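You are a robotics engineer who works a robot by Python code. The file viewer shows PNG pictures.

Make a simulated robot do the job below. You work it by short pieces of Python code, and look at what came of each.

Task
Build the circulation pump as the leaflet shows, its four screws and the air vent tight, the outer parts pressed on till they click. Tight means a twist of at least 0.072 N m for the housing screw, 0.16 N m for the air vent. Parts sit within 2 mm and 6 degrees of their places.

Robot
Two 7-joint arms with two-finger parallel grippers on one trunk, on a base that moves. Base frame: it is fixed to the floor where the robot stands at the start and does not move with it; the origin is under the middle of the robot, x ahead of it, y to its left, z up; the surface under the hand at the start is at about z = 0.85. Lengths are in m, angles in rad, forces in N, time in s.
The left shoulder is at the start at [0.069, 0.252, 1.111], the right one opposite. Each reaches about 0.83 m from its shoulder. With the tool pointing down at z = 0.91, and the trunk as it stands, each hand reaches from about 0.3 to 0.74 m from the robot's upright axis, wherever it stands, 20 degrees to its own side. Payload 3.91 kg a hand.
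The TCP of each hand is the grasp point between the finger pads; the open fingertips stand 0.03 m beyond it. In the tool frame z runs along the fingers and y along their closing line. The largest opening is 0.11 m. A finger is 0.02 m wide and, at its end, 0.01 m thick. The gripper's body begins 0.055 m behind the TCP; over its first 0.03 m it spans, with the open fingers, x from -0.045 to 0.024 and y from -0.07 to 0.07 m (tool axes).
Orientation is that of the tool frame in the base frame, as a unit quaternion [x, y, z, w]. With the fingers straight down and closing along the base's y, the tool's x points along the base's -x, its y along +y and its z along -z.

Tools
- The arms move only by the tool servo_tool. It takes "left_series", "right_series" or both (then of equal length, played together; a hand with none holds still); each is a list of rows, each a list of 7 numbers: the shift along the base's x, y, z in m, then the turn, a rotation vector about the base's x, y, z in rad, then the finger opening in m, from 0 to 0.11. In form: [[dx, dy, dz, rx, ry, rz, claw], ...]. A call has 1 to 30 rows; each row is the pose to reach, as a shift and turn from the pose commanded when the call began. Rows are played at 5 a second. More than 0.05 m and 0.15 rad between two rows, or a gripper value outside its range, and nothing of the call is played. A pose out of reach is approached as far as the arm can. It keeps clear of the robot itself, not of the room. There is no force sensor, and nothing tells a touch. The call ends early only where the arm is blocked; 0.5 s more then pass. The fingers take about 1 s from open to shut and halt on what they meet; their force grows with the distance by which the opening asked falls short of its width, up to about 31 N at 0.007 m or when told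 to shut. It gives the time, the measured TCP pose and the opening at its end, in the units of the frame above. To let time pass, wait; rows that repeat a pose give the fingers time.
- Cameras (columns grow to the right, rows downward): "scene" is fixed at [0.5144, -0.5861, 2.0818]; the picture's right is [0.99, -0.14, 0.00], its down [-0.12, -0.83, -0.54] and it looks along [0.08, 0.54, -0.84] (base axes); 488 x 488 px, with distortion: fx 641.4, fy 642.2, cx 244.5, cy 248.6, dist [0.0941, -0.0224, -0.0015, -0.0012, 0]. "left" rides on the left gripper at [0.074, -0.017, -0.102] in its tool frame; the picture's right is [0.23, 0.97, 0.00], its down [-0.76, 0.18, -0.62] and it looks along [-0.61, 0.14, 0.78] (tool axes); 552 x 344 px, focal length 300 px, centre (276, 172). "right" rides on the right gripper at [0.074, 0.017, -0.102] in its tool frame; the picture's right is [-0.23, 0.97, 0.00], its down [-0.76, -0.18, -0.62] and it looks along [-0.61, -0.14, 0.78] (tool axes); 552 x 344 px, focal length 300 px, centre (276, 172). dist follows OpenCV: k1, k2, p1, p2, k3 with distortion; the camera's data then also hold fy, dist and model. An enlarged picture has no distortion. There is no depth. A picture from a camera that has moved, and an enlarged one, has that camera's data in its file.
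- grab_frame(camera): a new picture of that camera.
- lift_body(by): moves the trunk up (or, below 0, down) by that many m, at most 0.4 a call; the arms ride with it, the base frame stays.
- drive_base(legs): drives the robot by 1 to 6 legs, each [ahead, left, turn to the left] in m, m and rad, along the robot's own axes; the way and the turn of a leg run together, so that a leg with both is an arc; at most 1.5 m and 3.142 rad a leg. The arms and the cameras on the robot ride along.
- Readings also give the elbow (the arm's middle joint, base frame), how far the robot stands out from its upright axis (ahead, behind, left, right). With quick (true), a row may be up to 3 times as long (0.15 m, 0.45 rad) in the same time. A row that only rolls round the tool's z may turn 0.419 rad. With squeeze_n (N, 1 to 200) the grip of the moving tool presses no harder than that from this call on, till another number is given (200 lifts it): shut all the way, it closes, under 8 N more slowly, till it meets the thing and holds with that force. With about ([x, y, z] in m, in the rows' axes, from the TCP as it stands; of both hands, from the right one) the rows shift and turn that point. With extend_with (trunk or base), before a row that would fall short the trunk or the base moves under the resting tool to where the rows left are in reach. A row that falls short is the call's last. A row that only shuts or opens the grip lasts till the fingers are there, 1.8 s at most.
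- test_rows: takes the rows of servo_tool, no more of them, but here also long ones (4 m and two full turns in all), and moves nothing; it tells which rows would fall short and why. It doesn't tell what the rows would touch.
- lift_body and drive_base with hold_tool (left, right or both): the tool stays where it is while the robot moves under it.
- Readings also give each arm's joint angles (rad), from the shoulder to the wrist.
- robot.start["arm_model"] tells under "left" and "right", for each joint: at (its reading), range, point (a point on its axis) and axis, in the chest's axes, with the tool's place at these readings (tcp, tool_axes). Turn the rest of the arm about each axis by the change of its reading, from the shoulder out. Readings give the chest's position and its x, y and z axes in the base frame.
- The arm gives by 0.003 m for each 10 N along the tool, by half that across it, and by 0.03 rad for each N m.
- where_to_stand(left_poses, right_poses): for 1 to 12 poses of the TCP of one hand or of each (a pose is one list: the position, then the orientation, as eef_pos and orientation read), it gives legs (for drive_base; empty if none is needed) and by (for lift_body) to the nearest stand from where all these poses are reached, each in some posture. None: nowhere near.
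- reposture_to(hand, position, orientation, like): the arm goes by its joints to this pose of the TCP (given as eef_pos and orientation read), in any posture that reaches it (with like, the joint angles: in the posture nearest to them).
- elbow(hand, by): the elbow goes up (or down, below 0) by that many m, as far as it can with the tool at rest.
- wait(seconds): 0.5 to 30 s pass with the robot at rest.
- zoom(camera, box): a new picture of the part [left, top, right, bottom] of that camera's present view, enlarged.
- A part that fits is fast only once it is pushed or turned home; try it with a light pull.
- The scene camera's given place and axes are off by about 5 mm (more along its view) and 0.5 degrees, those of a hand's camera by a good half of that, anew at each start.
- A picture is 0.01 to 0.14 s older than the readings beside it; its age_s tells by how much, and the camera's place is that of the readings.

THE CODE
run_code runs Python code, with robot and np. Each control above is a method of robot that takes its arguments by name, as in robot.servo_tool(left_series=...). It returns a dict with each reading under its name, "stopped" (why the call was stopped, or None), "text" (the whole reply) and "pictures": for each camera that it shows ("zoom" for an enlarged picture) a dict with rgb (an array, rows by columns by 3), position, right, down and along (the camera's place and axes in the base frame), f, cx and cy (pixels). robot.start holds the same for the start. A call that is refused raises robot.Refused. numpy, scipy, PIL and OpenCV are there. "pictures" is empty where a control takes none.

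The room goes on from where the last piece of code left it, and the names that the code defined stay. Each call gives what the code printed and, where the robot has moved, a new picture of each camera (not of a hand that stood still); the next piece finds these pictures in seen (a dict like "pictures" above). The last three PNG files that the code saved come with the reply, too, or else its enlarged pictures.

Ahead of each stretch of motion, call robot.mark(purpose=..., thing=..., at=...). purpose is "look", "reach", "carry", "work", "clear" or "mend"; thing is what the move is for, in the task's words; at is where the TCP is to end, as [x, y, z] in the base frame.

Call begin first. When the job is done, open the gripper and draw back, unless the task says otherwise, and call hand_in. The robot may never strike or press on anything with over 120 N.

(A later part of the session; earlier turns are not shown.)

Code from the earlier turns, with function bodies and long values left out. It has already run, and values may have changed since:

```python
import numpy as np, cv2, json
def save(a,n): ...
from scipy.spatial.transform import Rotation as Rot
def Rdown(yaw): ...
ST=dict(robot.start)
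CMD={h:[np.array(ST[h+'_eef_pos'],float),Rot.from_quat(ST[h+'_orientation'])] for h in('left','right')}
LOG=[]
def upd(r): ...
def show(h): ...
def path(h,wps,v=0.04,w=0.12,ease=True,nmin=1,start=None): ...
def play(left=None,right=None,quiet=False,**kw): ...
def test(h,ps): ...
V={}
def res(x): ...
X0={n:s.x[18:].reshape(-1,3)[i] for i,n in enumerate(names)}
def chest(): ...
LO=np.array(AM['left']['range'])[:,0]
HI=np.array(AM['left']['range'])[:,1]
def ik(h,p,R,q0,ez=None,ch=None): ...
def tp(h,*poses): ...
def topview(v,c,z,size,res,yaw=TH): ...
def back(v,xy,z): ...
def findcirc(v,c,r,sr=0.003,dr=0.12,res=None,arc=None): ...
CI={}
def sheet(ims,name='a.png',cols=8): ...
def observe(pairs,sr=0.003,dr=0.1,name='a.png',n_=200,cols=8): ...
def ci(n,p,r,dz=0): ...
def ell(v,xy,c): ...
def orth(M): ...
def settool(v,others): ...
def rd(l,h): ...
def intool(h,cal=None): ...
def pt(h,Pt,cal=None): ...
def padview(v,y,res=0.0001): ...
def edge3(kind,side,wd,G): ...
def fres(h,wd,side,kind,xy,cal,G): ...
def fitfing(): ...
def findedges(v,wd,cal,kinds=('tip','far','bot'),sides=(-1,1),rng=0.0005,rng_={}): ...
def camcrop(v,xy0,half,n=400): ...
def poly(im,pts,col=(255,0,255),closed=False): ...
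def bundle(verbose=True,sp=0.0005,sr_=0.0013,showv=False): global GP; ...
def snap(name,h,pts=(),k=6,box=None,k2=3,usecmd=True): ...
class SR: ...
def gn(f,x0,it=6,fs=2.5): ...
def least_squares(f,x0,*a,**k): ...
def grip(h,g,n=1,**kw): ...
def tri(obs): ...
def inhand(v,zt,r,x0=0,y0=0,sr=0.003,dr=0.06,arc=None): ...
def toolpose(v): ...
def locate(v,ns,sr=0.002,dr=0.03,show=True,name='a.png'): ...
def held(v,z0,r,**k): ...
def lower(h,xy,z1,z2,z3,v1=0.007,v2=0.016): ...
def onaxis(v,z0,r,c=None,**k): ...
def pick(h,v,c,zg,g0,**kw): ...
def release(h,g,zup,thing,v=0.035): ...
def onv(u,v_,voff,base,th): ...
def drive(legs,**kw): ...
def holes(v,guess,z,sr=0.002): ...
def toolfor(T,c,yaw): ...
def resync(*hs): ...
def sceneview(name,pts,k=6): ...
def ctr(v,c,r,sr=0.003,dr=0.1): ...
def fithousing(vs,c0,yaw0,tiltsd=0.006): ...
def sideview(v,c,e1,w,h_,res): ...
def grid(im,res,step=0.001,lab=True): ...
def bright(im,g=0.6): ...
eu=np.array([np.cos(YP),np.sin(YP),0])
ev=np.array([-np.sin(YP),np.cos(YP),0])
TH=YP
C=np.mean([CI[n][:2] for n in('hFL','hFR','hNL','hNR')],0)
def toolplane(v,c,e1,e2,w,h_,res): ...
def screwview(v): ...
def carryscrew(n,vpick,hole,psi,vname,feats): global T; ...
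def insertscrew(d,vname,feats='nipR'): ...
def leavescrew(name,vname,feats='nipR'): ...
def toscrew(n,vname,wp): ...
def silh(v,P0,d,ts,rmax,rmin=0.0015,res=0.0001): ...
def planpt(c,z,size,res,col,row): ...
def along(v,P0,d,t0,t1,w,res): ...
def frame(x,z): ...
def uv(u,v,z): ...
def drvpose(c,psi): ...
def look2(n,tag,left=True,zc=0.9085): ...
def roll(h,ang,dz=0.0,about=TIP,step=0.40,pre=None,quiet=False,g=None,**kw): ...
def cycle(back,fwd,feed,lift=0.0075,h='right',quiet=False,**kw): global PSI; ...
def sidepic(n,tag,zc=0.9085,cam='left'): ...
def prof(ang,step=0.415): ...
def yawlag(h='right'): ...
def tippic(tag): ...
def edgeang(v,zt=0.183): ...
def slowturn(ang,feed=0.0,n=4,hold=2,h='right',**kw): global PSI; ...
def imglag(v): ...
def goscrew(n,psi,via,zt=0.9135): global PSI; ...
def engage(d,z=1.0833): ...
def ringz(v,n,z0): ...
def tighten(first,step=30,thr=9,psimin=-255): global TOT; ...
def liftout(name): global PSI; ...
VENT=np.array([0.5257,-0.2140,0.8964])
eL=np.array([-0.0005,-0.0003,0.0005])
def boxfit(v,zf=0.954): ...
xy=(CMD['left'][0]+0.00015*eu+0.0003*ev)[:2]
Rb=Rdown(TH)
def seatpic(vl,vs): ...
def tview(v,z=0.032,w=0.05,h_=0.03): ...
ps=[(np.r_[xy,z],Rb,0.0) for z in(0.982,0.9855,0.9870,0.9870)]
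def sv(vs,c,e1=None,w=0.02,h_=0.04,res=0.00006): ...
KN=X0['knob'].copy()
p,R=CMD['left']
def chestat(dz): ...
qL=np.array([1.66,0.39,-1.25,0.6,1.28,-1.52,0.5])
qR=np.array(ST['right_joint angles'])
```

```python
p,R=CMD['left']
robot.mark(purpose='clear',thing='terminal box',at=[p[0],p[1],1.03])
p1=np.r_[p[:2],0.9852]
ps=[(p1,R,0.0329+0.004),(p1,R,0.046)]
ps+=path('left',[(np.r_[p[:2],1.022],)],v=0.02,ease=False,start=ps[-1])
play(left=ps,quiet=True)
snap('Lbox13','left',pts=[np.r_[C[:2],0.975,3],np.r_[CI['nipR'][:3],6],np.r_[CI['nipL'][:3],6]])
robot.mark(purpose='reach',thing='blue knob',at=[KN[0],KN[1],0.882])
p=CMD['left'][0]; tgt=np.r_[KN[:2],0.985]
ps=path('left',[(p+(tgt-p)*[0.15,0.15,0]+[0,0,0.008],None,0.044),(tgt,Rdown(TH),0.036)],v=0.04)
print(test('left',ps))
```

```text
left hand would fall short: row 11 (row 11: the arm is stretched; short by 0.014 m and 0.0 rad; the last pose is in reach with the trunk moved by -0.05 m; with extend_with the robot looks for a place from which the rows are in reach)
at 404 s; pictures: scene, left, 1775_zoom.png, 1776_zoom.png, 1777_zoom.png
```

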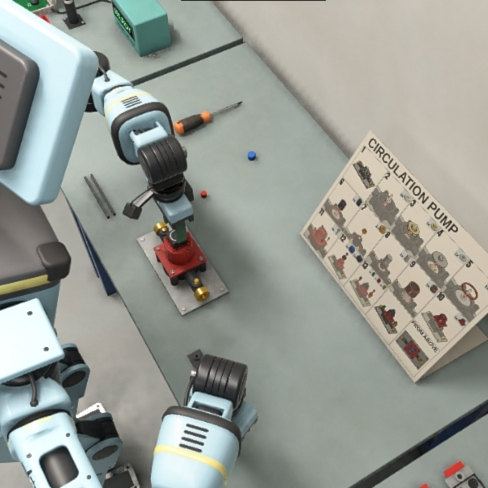

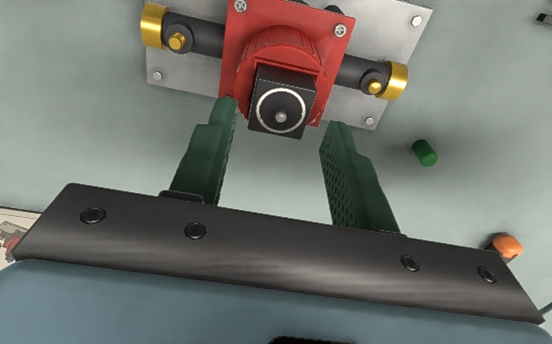

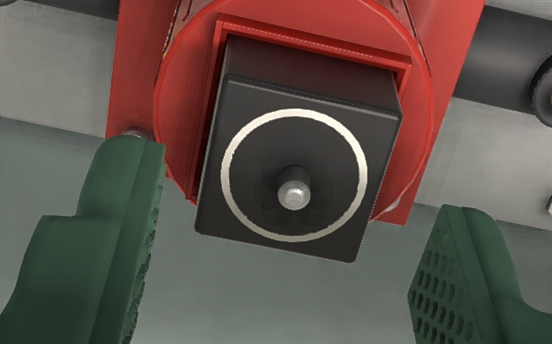

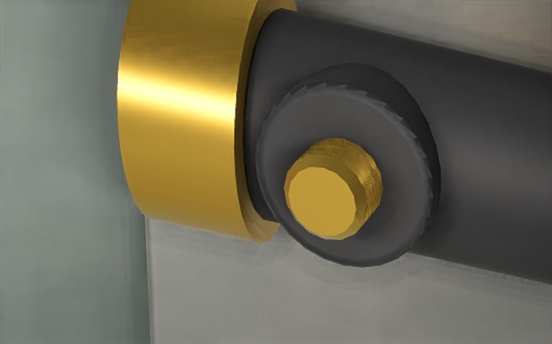

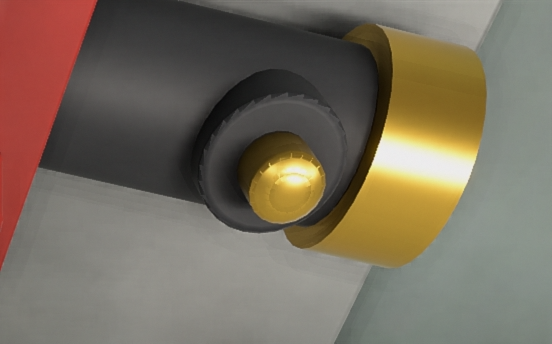

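```python
f=onaxis('Lbox13',0.9728,0.01407)
sceneview('Sbox13',[np.r_[C[:2],0.97]])
r=upd(robot.lift_body(by=-0.06,hold_tool='both')); print(r['stopped'],ST['trunk travel left (down, up)'],ST['chest position'],ST['stands out']); show('left'); show('right')
resync()
p=CMD['left'][0]; tgt=np.r_[KN[:2],0.918]-eL
ps=path('left',[(p+(tgt-p)*[0.18,0.18,0]+[0,0,0.002],None,0.044),(tgt+(p-tgt)*[0.12,0.12,0]+[0,0,0.02],Rdown(TH),0.036),(tgt,)],v=0.04); ps.append(ps[-1])
print(len(ps),test('left',ps+[(np.r_[tgt[:2],0.88],Rdown(TH),0.036)]))
```

```text
if on axis: z 0.9748 r 13.84 side 0.59 | by size: z 0.9723 off [0.7 1.2] | share 1.00
None [-0.394, 0.121] [0.1479, 0.0625, 1.1412] [0.465, 0.292, 0.357, 0.655]
left t 405.6 pos [0.472  0.1919 1.0242] yaw 0.384 err mm [-2.2 -1.6  2.2] mrad [-1. -4. -2.] w 0.0459 q [ 1.99  0.21 -1.27  1.89  1.61 -1.86  1.66] stop: None
right t 405.6 pos [ 0.5236 -0.2134  0.9724] yaw 0.790 err mm [-2.1  0.6  1. ] mrad [ 5. -2.  4.] w 0.05 q [ 1.97  1.72 -1.38  2.47 -1.48  1.63 -2.79] stop: None
left resync [-1.7 -0.5  1.3] [-0.1 -4.4 -2.7] spread [0.7 0.8 0.9]
right resync [-1.   0.7  0.4] [ 3.9 -2.8  2.6] spread [1.1 0.1 0.7]
12 every row is in reach
at 406 s; pictures: scene, 1780_zoom.png
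```

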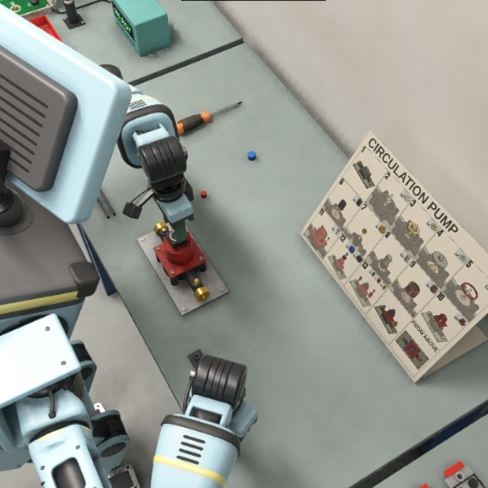

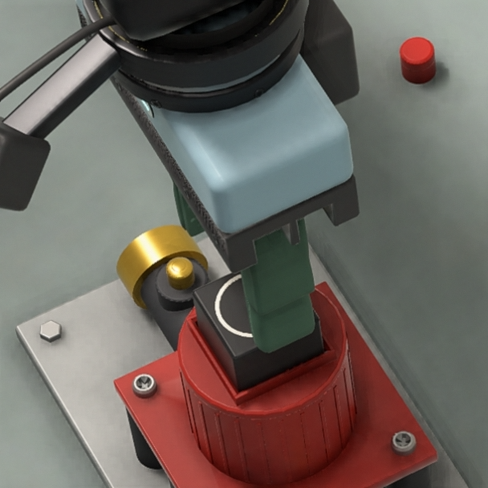

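```python
robot.mark(purpose='reach',thing='blue knob',at=[KN[0],KN[1],0.882])
play(left=ps)
snap('Lkn','left',pts=[np.r_[KN,6]]); sceneview('Skn',[KN])
ci('knobtop',KN,0.0088)
a1=grid(bright(topview('Lkn',KN,KN[2],0.04,0.00006),0.6),0.00006); a2=grid(bright(topview('Skn',KN,KN[2],0.04,0.00006),0.6),0.00006)
save(np.hstack([a1,a2]),'a.png')
```

```text
left t 408.4 pos [0.6788 0.4885 0.9175] yaw 0.390 err mm [ 1.2 -0.2 -0. ] mrad [-5.  7.  4.] w 0.036 q [ 1.99  0.12 -1.45  0.43  1.45 -1.57  0.32] stop: None
at 408 s; pictures: scene, left, a.png
```

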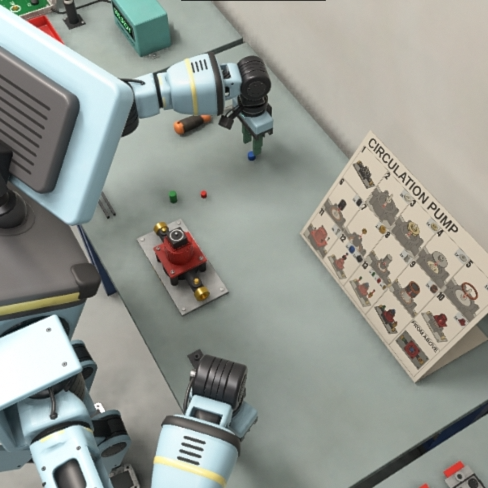

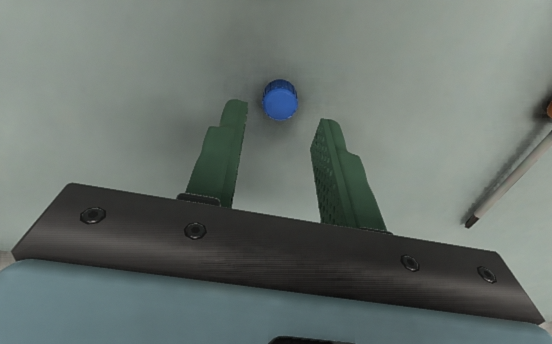

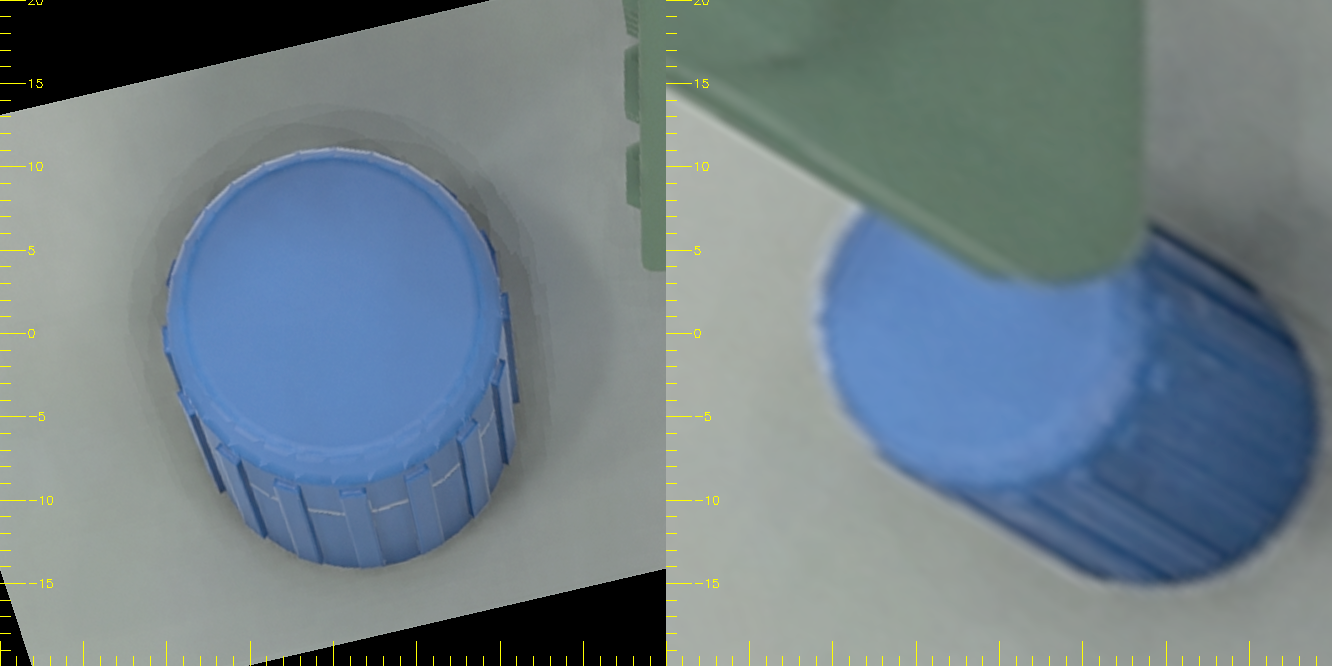

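```python
f=findcirc('Lkn',np.r_[KN[:2]+0.001*eu[:2],0.8639],0.0087,0.001,0.05); print(f['c'],f['r'],f['share'],(f['c']-KN)@eu,(f['c']-KN)@ev)
print(toolpose('Lkn')[0]-CMD['left'][0])
kc=np.r_[KN[:2]+0.0011*eu[:2],0.8639]
pick('left','Lkn',kc,0.8815,0.032)
snap('Lkn2','left',pts=[np.r_[kc,5]]); sceneview('Skn2',[KN])
f=inhand('Lkn2',0.0175,0.0087,sr=0.002,dr=0.05)
a1=grid(bright(toolplane('Lkn2',[0,0,0.0175],[0,-1,0],[1,0,0],0.04,0.04,0.00006),0.6),0.00006); a2=grid(bright(sideview('Skn2',kc-[0,0,0.005],np.array([0.989,-0.149,0]),0.04,0.04,0.00006),0.6),0.00006)
save(np.hstack([a1[:666,:666],a2[:666,:666]]),'a.png')
```

```text
[0.67838171 0.48890243 0.8639    ] 0.008881450263088985 0.4270833333333333 0.0014101924951719243 -4.413262841644306e-06
[0.00070528 0.00029318 0.00014212]
left t 410.3 pos [0.6792 0.4889 0.881 ] yaw 0.390 err mm [ 1.8  0.4 -0.5] mrad [5. 5. 4.] w 0.0189 q [ 1.94  0.1  -1.45  0.39  1.42 -1.52  0.3 ] stop: None
in hand Lkn2 z 17.5 [0.89 0.35 8.89] share 0.73 rms 0.03
at 410 s; pictures: scene, left, a.png
```

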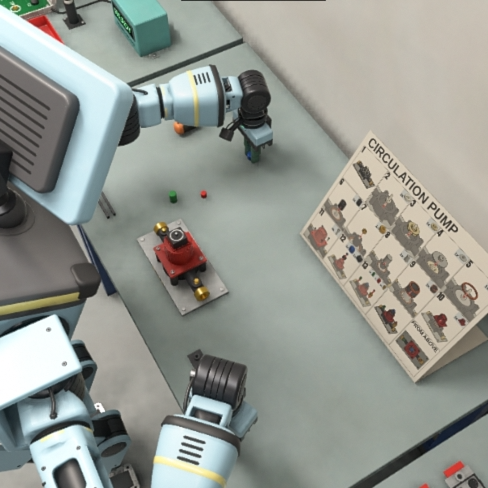

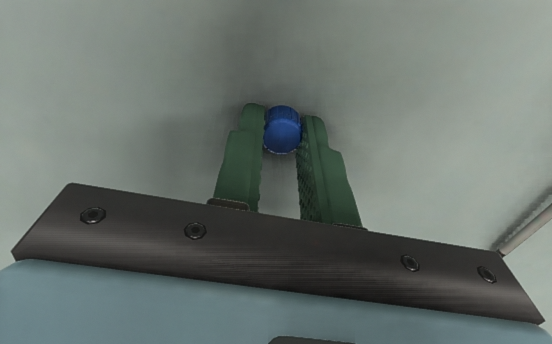

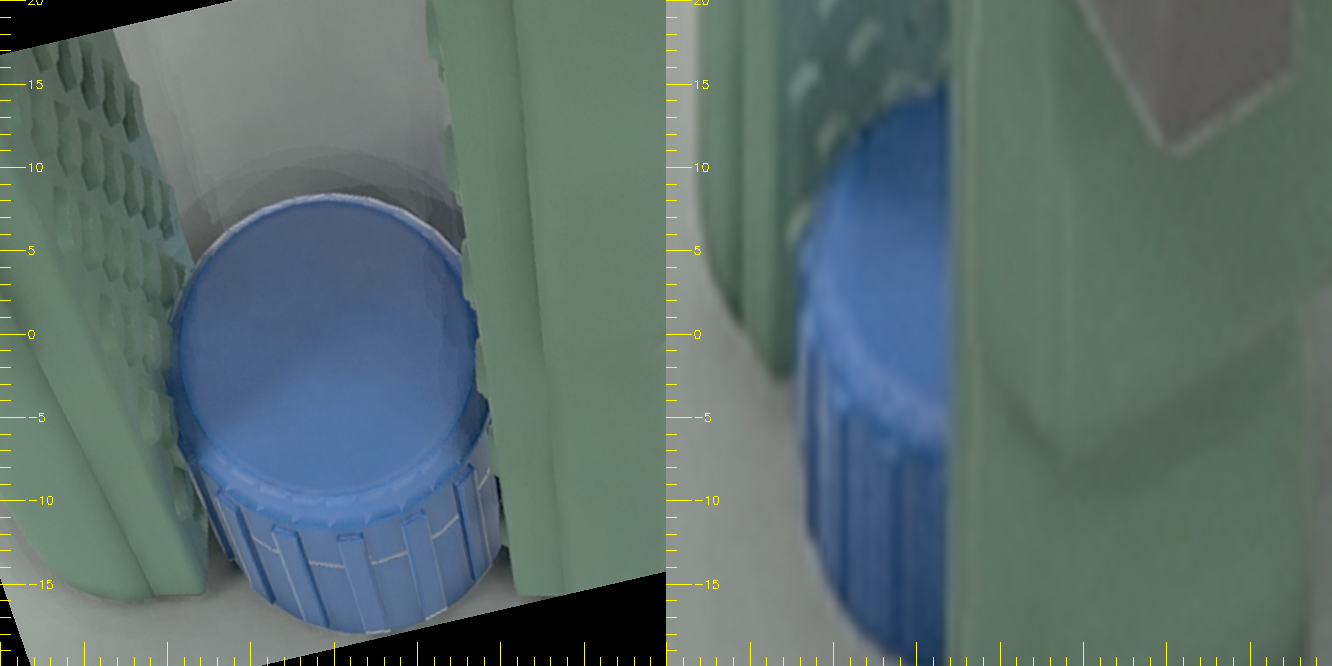

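```python
snap('Lkn3','left',pts=[np.r_[kc-[0,0,0.005],4.5]])
ot,Mt=intool('left'); print(ot*1000)
def cylover(v,x,y,z0,z1,r,rt=None,zc=None,w=0.04,res=0.00006,tilt=(0,0)):
    zc=z0 if zc is None else zc; ot,Mt=intool(V[v]['cam'])
    im=grid(bright(toolplane(v,[0,0,zc],[0,-1,0],[1,0,0],w,w,res),0.6),res).copy(); A=np.linspace(0,2*np.pi,90)
    for z,rr,col in((z0,rt or r,(255,255,0)),(z1,r,(255,0,0))):
        P=np.c_[x+tilt[0]*(z-z0)+rr*np.cos(A),y+tilt[1]*(z-z0)+rr*np.sin(A),np.full(90,z)]; Q=ot+(P-ot)*((zc-ot[2])/(z-ot[2]))
        for q in Q: cv2.circle(im,(int(round((w/2-q[1])/res)),int(round((w/2+q[0])/res))),1,col,-1)
    return im
save(np.hstack([cylover('Lkn3',0.0009,0.0003,0.0175,0.0324,0.0100,0.0089,w=0.044)]),'a.png')
```

```text
[  75.71961409  -19.07970298 -106.74574237]
at 410 s; pictures: a.png
```

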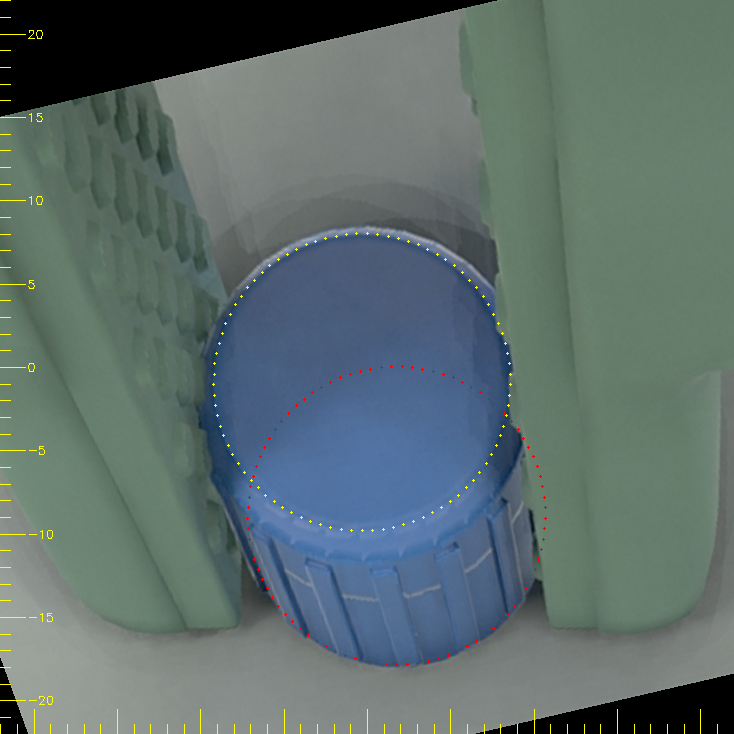

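```python
eL2=toolpose('Lkn3')[0]-CMD['left'][0]; print(eL2)
BC=np.r_[C[:2],0.9728]+0.0005*eu+0.0005*ev
Rb=Rdown(TH); KO=np.array([0.0009,0.0003,0.0324])
tgt=np.r_[BC[:2],0.9797+0.010]-Rb.apply(KO)-np.array([0.0005,0.0,0.0])
robot.mark(purpose='carry',thing='blue knob',at=[tgt[0],tgt[1],1.005])
p=CMD['left'][0]
ps=path('left',[(p+[0,0,0.018]+(tgt-p)*[0.02,0.02,0],),(p+(tgt-p)*[0.25,0.25,0]+[0,0,0.07],),(tgt+(p-tgt)*[0.25,0.25,0]+[0,0,0.002],),(tgt+(p-tgt)*[0.08,0.08,0]+[0,0,0.004],),(tgt,Rb)],v=0.028); ps.append(ps[-1])
print(len(ps),test('left',ps)); play(left=ps)
snap('Lkn4','left',pts=[np.r_[C[:2],0.9728,4],np.r_[C[:2],1.0,4]]); sceneview('Skn4',[np.r_[C[:2],0.98]])
inhand('Lkn4',0.0175,0.0089,x0=0.0009,sr=0.002,dr=0.03)
f=findcirc('Lkn4',BC,0.01407,0.003,0.02); print(f['c'],f['r'],f['share'])
p,R=toolpose('Lkn4'); kb=p+R.apply(KO); print('tool-cmd',(p-CMD['left'][0])*1000,(R*Rb.inv()).as_rotvec()*1000,'knob bottom',kb,'ring-knob u,v',(f['c']-kb)@eu*1000,(f['c']-kb)@ev*1000)
ns=np.array([0.998,-0.052,0])
save(np.hstack([grid(bright(topview('Lkn4',BC,0.9728,0.045,0.00007),0.6),0.00007)[:640,:640],grid(bright(sideview('Skn4',BC+[0,0,0.01],ns,0.045,0.045,0.00007),0.6),0.00007)[:640,:640]]),'a.png')
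```

```text
[ 0.00079574  0.00022742 -0.00014306]
17 every row is in reach
left t 413.9 pos [0.474  0.1934 1.0217] yaw 0.390 err mm [-0.8 -0.3 -0.4] mrad [-1.  6.  4.] w 0.0189 q [ 2.15  0.24 -1.42  1.87  1.72 -1.71  1.65] stop: None
in hand Lkn4 z 17.5 [0.84 0.35 8.89] share 0.62 rms 0.04
[0.47407423 0.19392936 0.9728    ] 0.014028936199531944 0.5625
tool-cmd [ 0.09658757  0.11390327 -0.07441385] [-0.26467968  3.0047999   2.14418321] knob bottom [0.4738248  0.19378846 0.98962859] ring-knob u,v 0.2841430856986007 0.03647351877948231
at 414 s; pictures: scene, left, a.png
```

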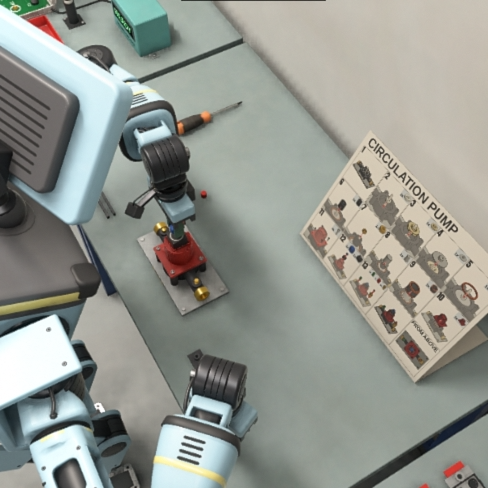

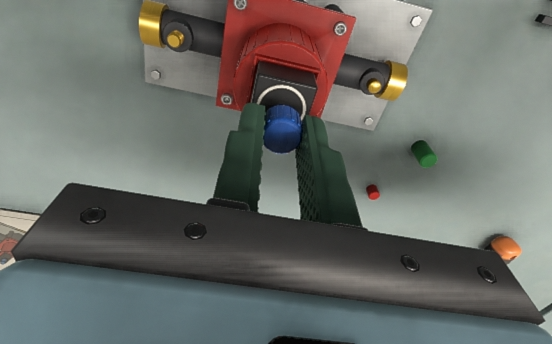

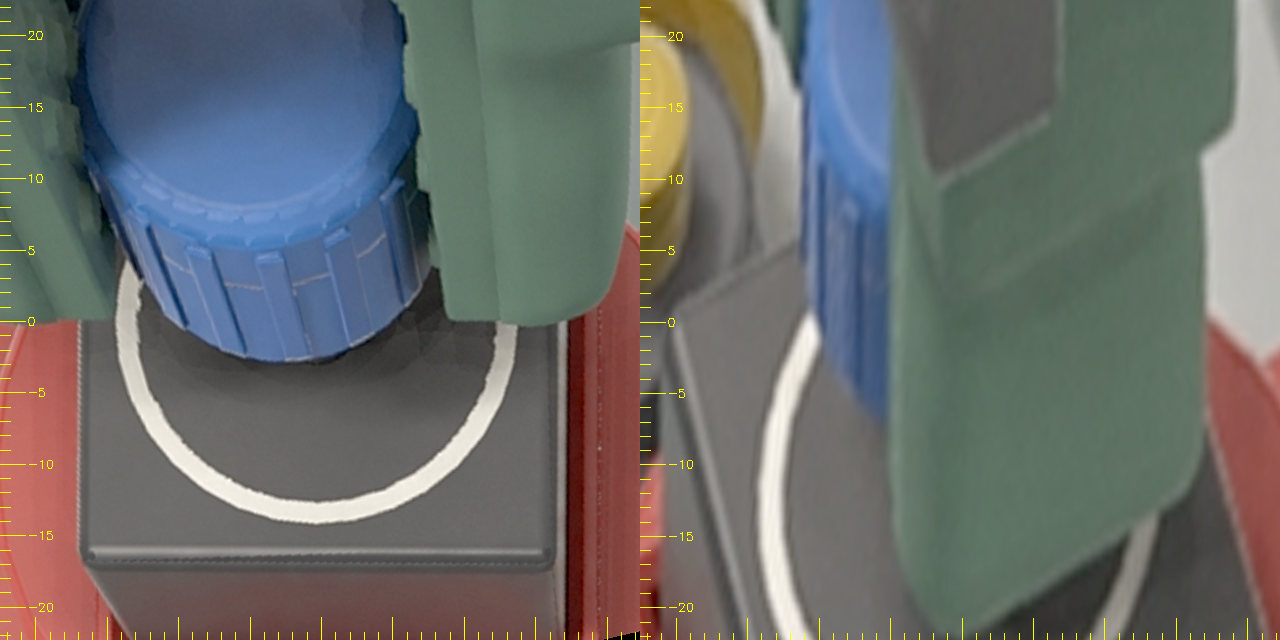

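```python
xy=(CMD['left'][0]+0.0004*eu)[:2]
ps=[(np.r_[xy,z],Rb,0.0) for z in(1.018,1.014,1.0115,1.009,1.0065,1.005,1.005)]
play(left=ps); yawlag('left')
def knobpic(tag):
    snap('L'+tag,'left',pts=[np.r_[C[:2],0.98,4]],usecmd=False); sceneview('S'+tag,[np.r_[C[:2],0.98]])
    inhand('L'+tag,0.0175,0.0089,x0=0.0009,sr=0.002,dr=0.03)
    f=findcirc('L'+tag,BC,0.01407,0.003,0.02); p,R=toolpose('L'+tag); kb=p+R.apply(KO); print('knob bottom z',kb[2].round(4),'ring-knob u,v',round((f['c']-kb)@eu*1000,2),round((f['c']-kb)@ev*1000,2),'r',f['r'])
    a=grid(bright(toolplane('L'+tag,[0.006,0,0.0324],[0,-1,0],[1,0,0],0.036,0.036,0.00006),0.6),0.00006)[:600,:600]
    return np.hstack([a,sv('S'+tag,BC+[0,0,0.004]-0.009*ns,ns,0.018,0.0361)[:600]])
K1=knobpic('kn5'); save(K1,'a.png')
```

```text
left t 415.4 pos [0.4752 0.1927 1.0056] yaw 0.390 err mm [ 0.1 -1.2  0.6] mrad [-1.  6.  4.] w 0.0189 q [ 2.12  0.25 -1.44  1.88  1.69 -1.69  1.65] stop: None
  psi 0 yaw lag mrad [5.5 3.9 3.3] mean 4.2 | z above cmd 0.4 w 0.0189
in hand Lkn5 z 17.5 [0.84 0.35 8.9 ] share 0.64 rms 0.04
knob bottom z 0.9736 ring-knob u,v 0.03 -0.05 r 0.014125544088108472
at 415 s; pictures: scene, left, a.png
```

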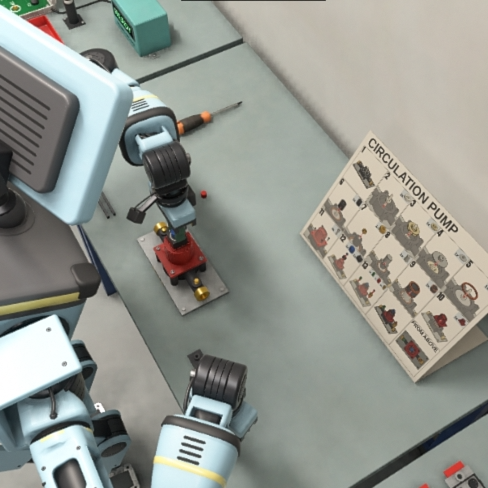

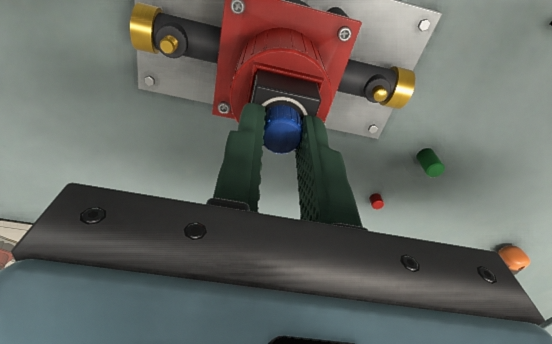

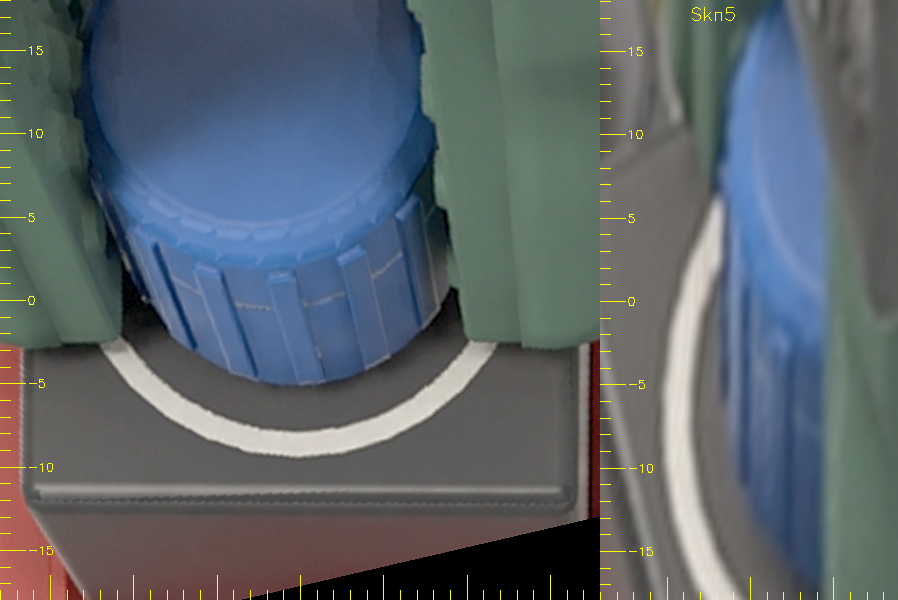

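```python
robot.mark(purpose='work',thing='blue knob',at=[xy[0],xy[1],1.004])
ps=[(np.r_[xy,z],Rb,0.0) for z in(1.0025,1.000,0.998,0.998)]
play(left=ps); yawlag('left')
K2=knobpic('kn6'); save(np.hstack([K1,K2]),'a.png')
```

```text
left t 416.3 pos [0.4755 0.1933 1.0038] yaw 0.390 err mm [ 0.4 -0.6  5.8] mrad [2. 0. 4.] w 0.0189 q [ 2.12  0.25 -1.44  1.88  1.68 -1.69  1.65] stop: None
  psi 0 yaw lag mrad [6.  3.9 4.3] mean 4.7 | z above cmd 6.4 w 0.0189
in hand Lkn6 z 17.5 [0.83 0.32 8.91] share 0.68 rms 0.04
knob bottom z 0.972 ring-knob u,v -0.56 -0.2 r 0.014019945600669395
at 416 s; pictures: scene, a.png
```

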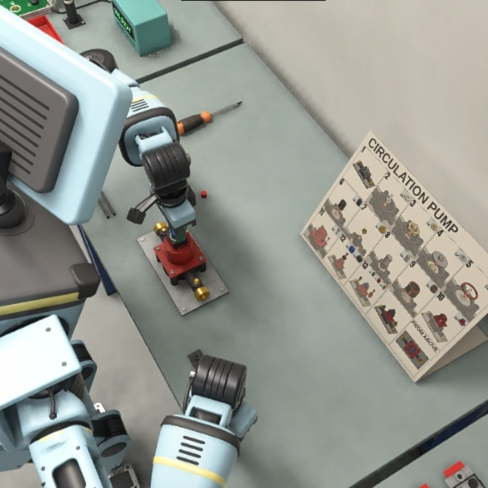

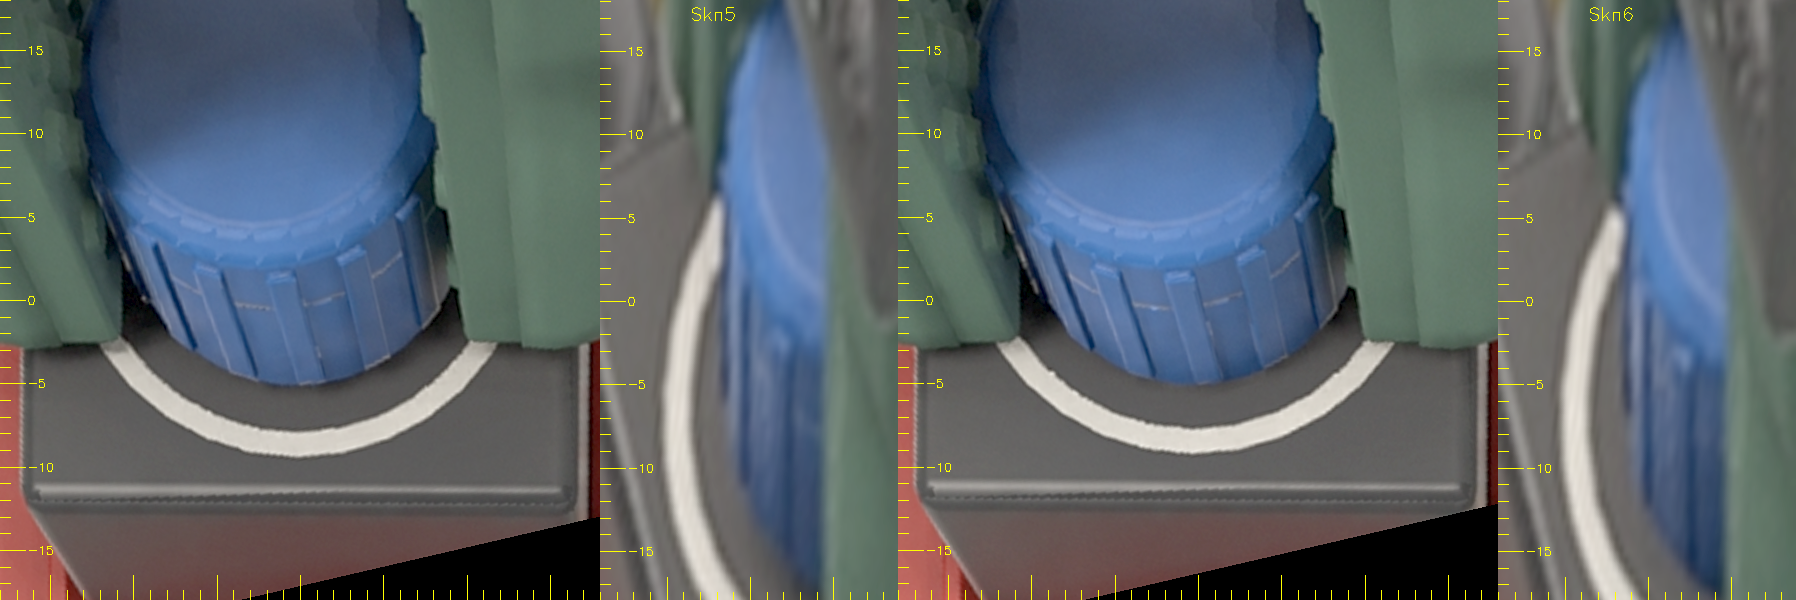

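```python
ps=[(np.r_[xy,z],Rb,0.0) for z in(1.002,1.005,1.0066,1.0066)]
play(left=ps); yawlag('left')
K3=knobpic('kn7'); save(np.hstack([K2,K3]),'a.png')
```

```text
left t 417.2 pos [0.4757 0.1934 1.0038] yaw 0.390 err mm [ 0.6 -0.5 -2.8] mrad [1. 6. 4.] w 0.0189 q [ 2.12  0.25 -1.46  1.88  1.69 -1.68  1.65] stop: None
  psi 0 yaw lag mrad [4.2 3.9 3.7] mean 3.9 | z above cmd -2.9 w 0.0189
in hand Lkn7 z 17.5 [0.82 0.33 8.9 ] share 0.62 rms 0.03
knob bottom z 0.9717 ring-knob u,v -0.74 -0.23 r 0.013969468900122071
at 417 s; pictures: scene, a.png
```

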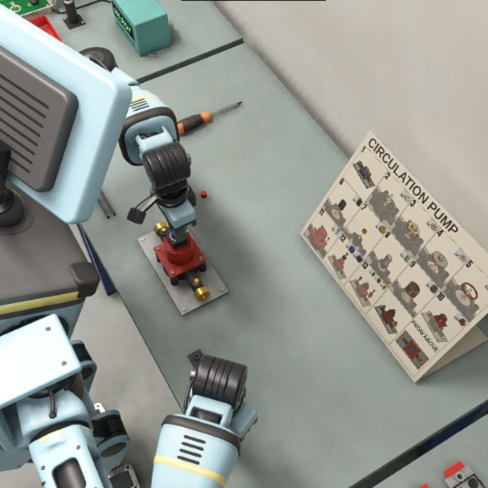

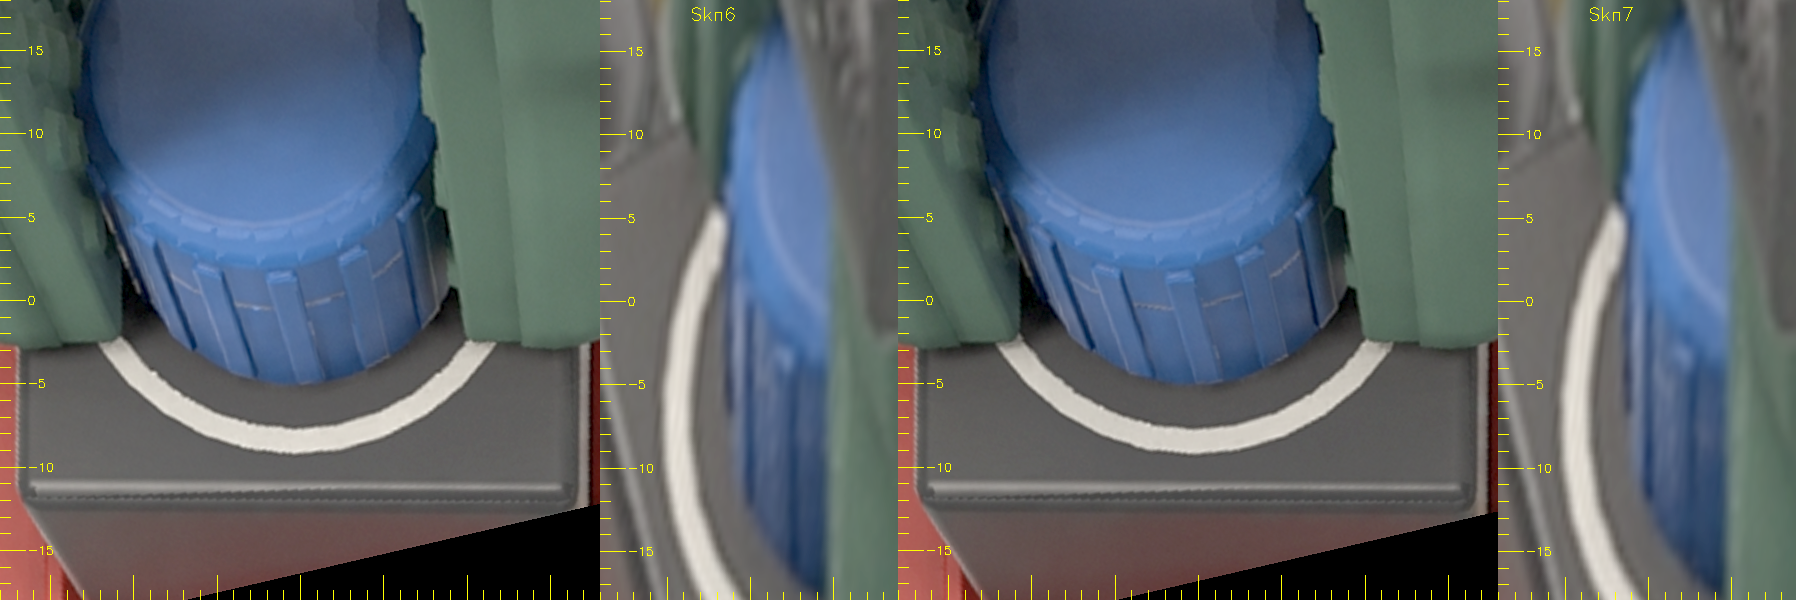

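```python
GC=X0['green'].copy(); Rg=Rdown(TH-np.pi/2)
robot.mark(purpose='clear',thing='blue knob',at=[xy[0],xy[1],1.035])
p1=np.r_[xy,1.0043]; ps=[(p1,Rb,0.023),(p1,Rb,0.032)]
ps+=path('left',[(np.r_[xy,1.034],)],v=0.016,ease=False,start=ps[-1])
play(left=ps,quiet=True)
snap('Lkn8','left',pts=[np.r_[C[:2],0.98,4],np.r_[CI['nipR'][:3],6],np.r_[CI['nipL'][:3],6]])
robot.mark(purpose='reach',thing='green cap',at=[GC[0],GC[1],0.889])
p=CMD['left'][0]; tgt=np.r_[GC[:2],0.93]
ps=path('left',[(p+(tgt-p)*[0.3,0.3,0]+[0,0,0.002],),(p+(tgt-p)*[0.7,0.7,0]-[0,0,0.03],),(tgt+[0,0,0.015],),(tgt,)],v=0.03,nmin=13)
n=len(ps); w=np.ones(n-1); w[0]=w[-1]=0.6; fr=np.r_[np.cumsum(w)/w.sum(),1]
ps=[(q[0],Rdown(TH-np.pi/2*f_),0.034) for q,f_ in zip(ps,fr)]; ps.append(ps[-1])
print(n,test('left',ps)); play(left=ps)
snap('Lgc','left',pts=[np.r_[GC-[0,0,0.008],5]]); sceneview('Sgc',[GC,np.r_[C[:2],0.96],CI['nipL'][:3]])
a1=grid(bright(topview('Lgc',GC,GC[2],0.045,0.00007,yaw=TH-np.pi/2),0.6),0.00007); a2=grid(bright(topview('Sgc',GC,GC[2],0.045,0.00007,yaw=TH-np.pi/2),0.6),0.00007)
save(np.hstack([a1,a2]),'a.png')
```

```text
13 every row is in reach
left t 421.6 pos [0.4711 0.3818 0.9294] yaw -1.184 err mm [ 0.3  0.7 -0.6] mrad [6. 1. 0.] w 0.034 q [ 1.9   0.72 -1.43  1.95  1.48 -1.66 -0.35] stop: None
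at 422 s; pictures: scene, left, a.png
```

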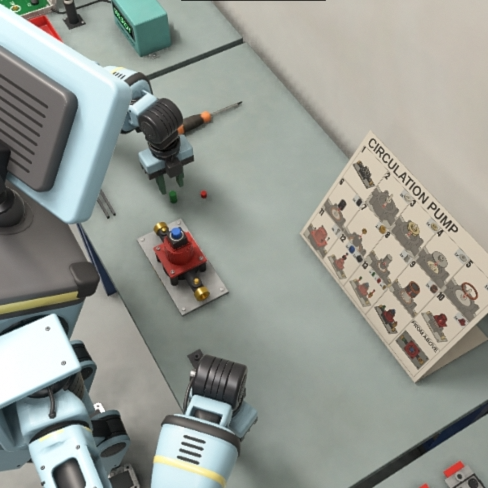

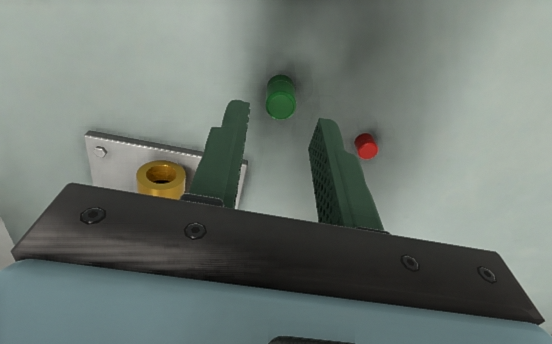

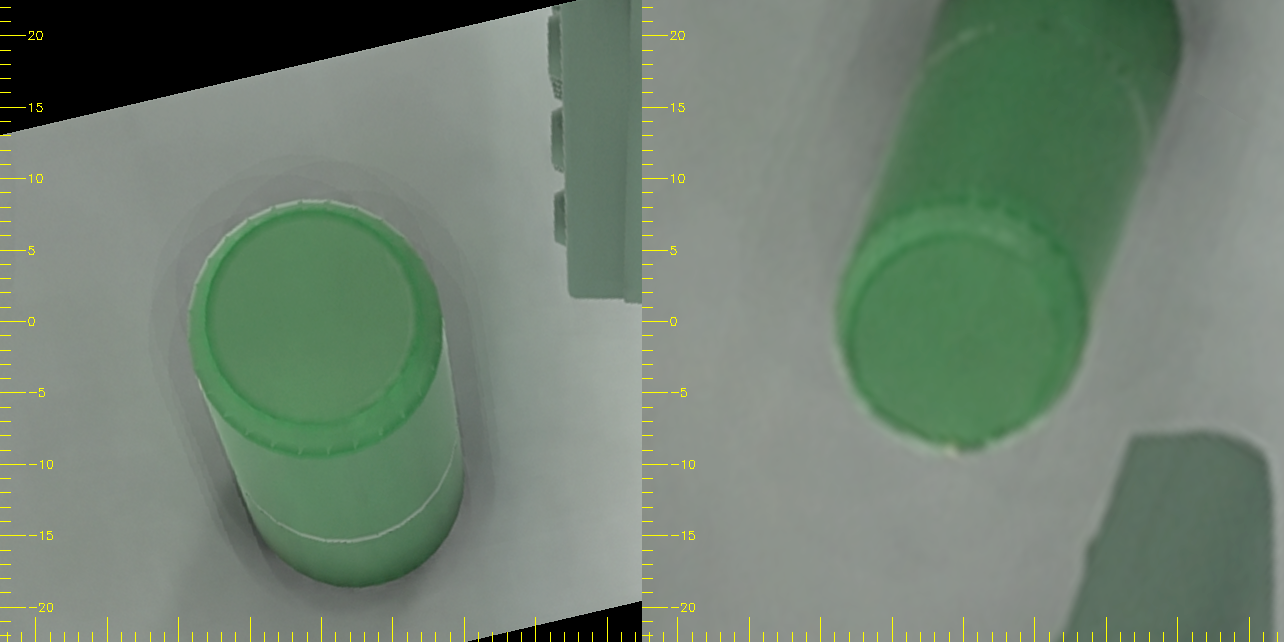

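```python
f=findcirc('Lgc',np.r_[GC[:2],0.8776],0.0073,0.001,0.05); print(f['c'],f['r'],f['share']); gc=f['c'].copy()
pick('left','Lgc',gc,0.889,0.030)
snap('Lgc2','left',pts=[np.r_[gc-[0,0,0.01],4]])
f=inhand('Lgc2',0.0115,0.0073,sr=0.002,dr=0.05)
a0=cylover('Lgc2',f['t'][0],f['t'][1],0.0115,0.040,0.0089,0.0073,w=0.05,res=0.00008)
NL_=CI['nipL'][:3]; print(CI['nipL'],CI['nipR'])
ims=[grid(bright(topview(v_,NL_,0.892,0.04,0.00008),0.6),0.00008)[:500,:500] for v_ in('Lbox13','Lkn8','Sgc')]
ims2=[grid(bright(topview(v_,CI['nipR'],0.892,0.04,0.00008),0.6),0.00008)[:500,:500] for v_ in('Lbox13','Lkn8','Sgc')]
save(a0,'a.png'); save(np.vstack([np.hstack(ims),np.hstack(ims2)]),'b.png')
```

```text
[0.47134904 0.38161513 0.8776    ] 0.007320746716361158 0.625
left t 423.1 pos [0.4725 0.3812 0.8888] yaw -1.179 err mm [ 1.2 -0.4 -0.2] mrad [4. 2. 5.] w 0.0168 q [ 1.86  0.72 -1.49  1.93  1.42 -1.58 -0.36] stop: None
in hand Lgc2 z 11.5 [ 0.42 -0.01  7.52] share 0.77 rms 0.03
[0.44455416 0.2653307  0.9        0.004     ] [0.50352115 0.12076174 0.90169945 0.00401349]
at 423 s; pictures: scene, left, a.png, b.png
```

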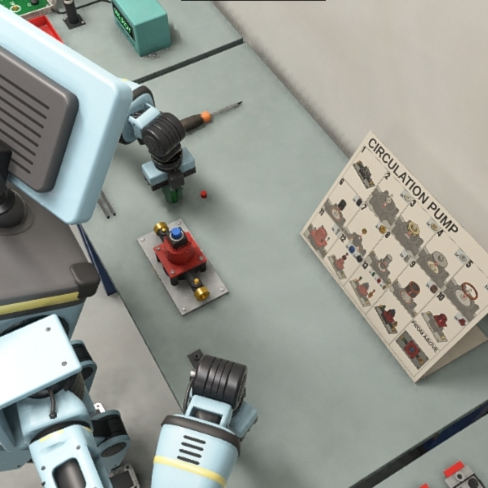

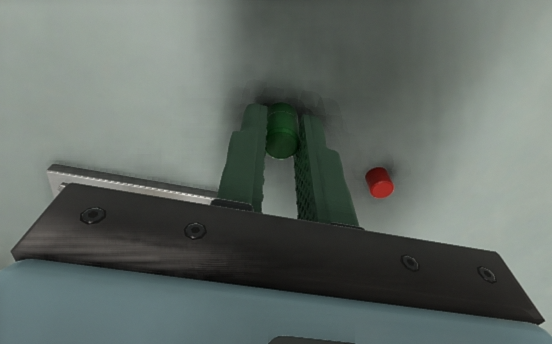

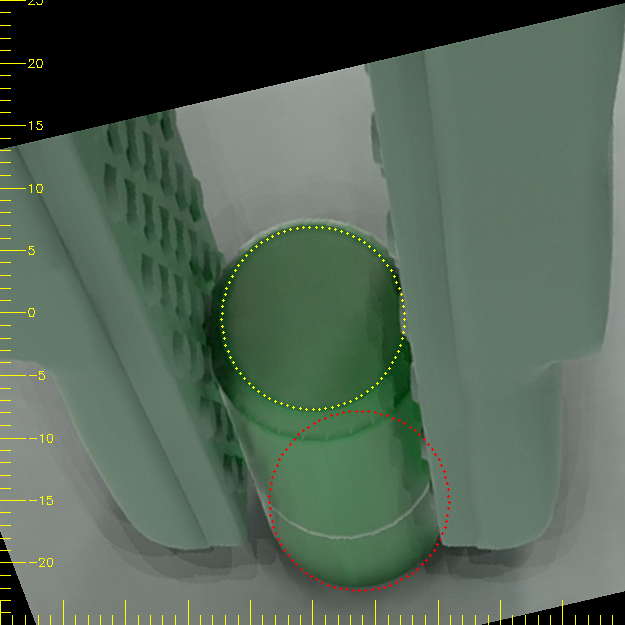

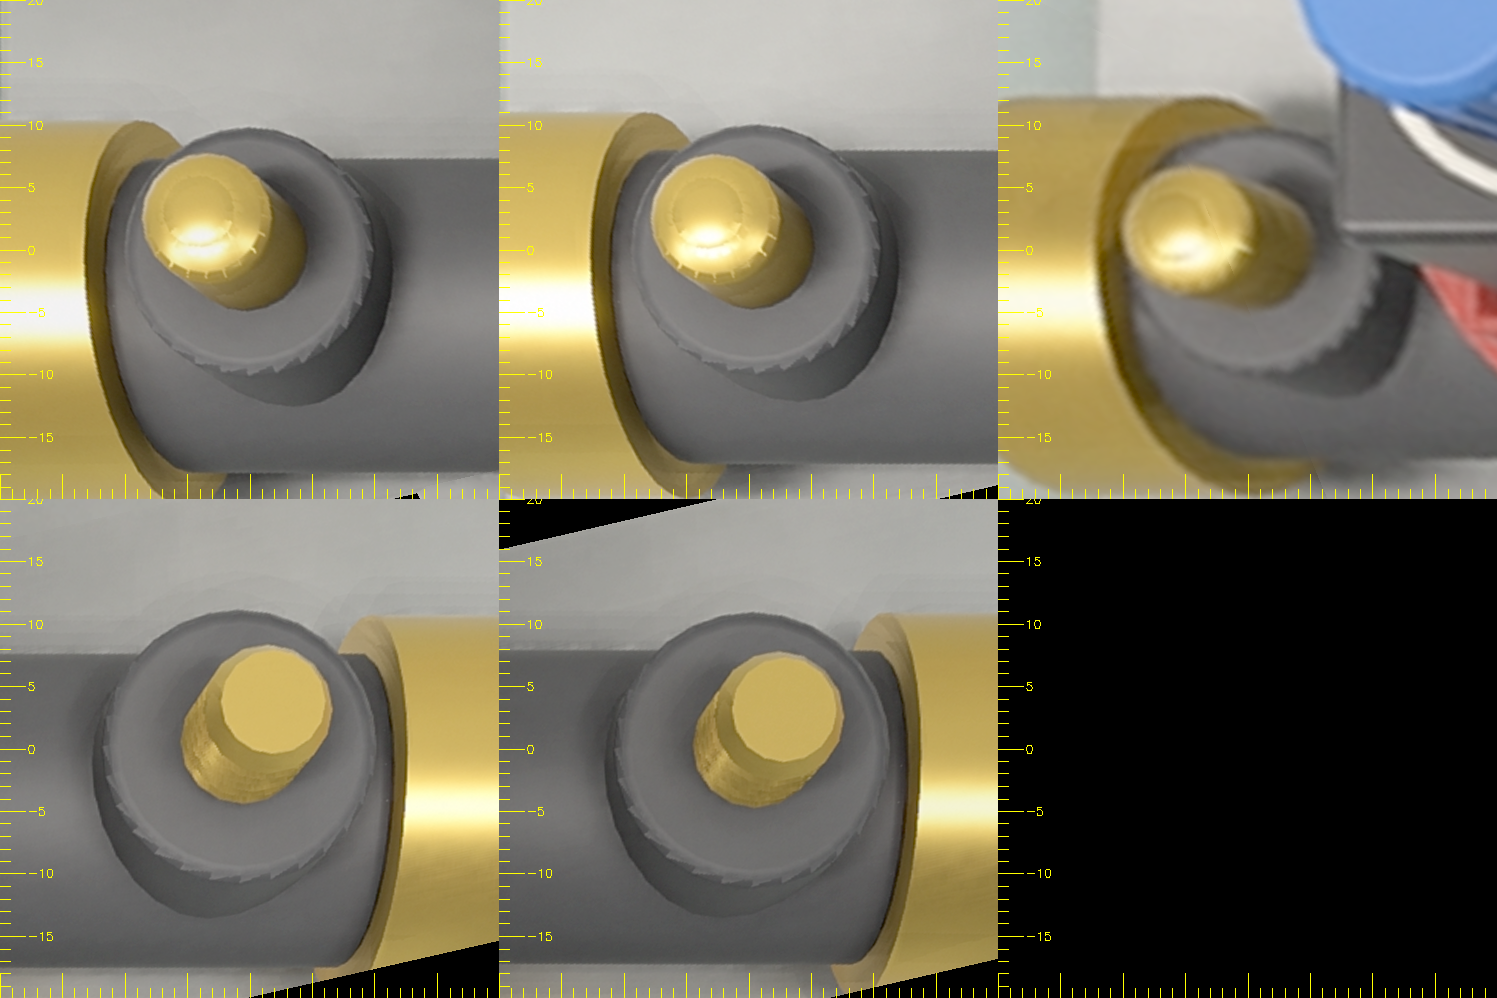

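```python
GO=np.array([0.0004,0.0,0.040]); eL2=toolpose('Lgc2')[0]-CMD['left'][0]; print(eL2)
NL_=np.r_[CI['nipL'][:2],0.892]
tgt=np.r_[NL_[:2],0.9115]-Rg.apply(GO)-np.array([0.0003,0.0,0.0])
robot.mark(purpose='carry',thing='green cap',at=[tgt[0],tgt[1],0.932])
p=CMD['left'][0]
ps=path('left',[(p+[0,0,0.02]+(tgt-p)*[0.03,0.03,0],),(p+(tgt-p)*[0.35,0.35,0]+[0,0,0.058],),(tgt+(p-tgt)*[0.2,0.2,0]+[0,0,0.005],),(tgt,Rg)],v=0.022); ps.append(ps[-1])
print(len(ps),test('left',ps)); play(left=ps)
def gcpic(tag,usecmd=True):
    snap('L'+tag,'left',pts=[np.r_[NL_+[0,0,0.006],5],np.r_[CMD['left'][0]-[0,0,0.02],4]],usecmd=usecmd); sceneview('S'+tag,[NL_+[0,0,0.01]])
    inhand('L'+tag,0.0115,0.0075,x0=0.0004,sr=0.001,dr=0.03)
    f=findcirc('L'+tag,NL_,0.0099,0.002,0.03); p,R=toolpose('L'+tag); kb=p+R.apply(GO)
    print('tool-cmd',((p-CMD['left'][0])*1000).round(1),((R*Rg.inv()).as_rotvec()*1000).round(1),'cap bottom z',kb[2].round(4),'cap-nip u,v',round((kb-NL_)@eu*1000,2),round((kb-NL_)@ev*1000,2))
    if f: print('boss-nip u,v',round((f['c']-NL_)@eu*1000,2),round((f['c']-NL_)@ev*1000,2),'r',round(f['r']*1000,2),f['share'])
    a=grid(bright(topview('L'+tag,NL_,0.892,0.036,0.00006,yaw=TH-np.pi/2),0.6),0.00006)[:600,:600]
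    return np.hstack([a,sv('S'+tag,NL_+[0,0,0.012],ns,0.036,0.0361)[:600]])
G1=gcpic('gc3'); save(G1,'a.png')
```

```text
[ 4.48619034e-04 -3.86026892e-04  6.94197182e-05]
10 every row is in reach
left t 425.4 pos [0.4458 0.265  0.9507] yaw -1.179 err mm [ 1.4  0.  -0.8] mrad [4. 2. 5.] w 0.0168 q [ 1.96  0.48 -1.44  2.08  1.54 -1.69  0.02] stop: None
in hand Lgc3 z 11.5 [0.4  0.04 7.51] share 0.72 rms 0.04
tool-cmd [ 0.5  0.1 -0.2] [3.3 1.  2.6] cap bottom z 0.9113 cap-nip u,v 0.22 0.13
boss-nip u,v -0.24 -0.23 r 9.79 0.3541666666666667
Traceback (most recent call last):
  File "code159", line 16, in <module>
    G1=gcpic('gc3'); save(G1,'a.png')
  File "code159", line 15, in gcpic
    return np.hstack([a,sv('S'+tag,NL_+[0,0,0.012],ns,0.036,0.0361)[:600]])
           ~~~~~~~~~^^^^^^^^^^^^^^^^^^^^^^^^^^^^^^^^^^^^^^^^^^^^^^^^^^^^^^^
ValueError: all the input array dimensions except for the concatenation axis must match exactly, but along dimension 0, the array at index 0 has size 599 and the array at index 1 has size 600
at 425 s; pictures: scene, left, 1843_zoom.png, 1844_zoom.png, 1845_zoom.png
```

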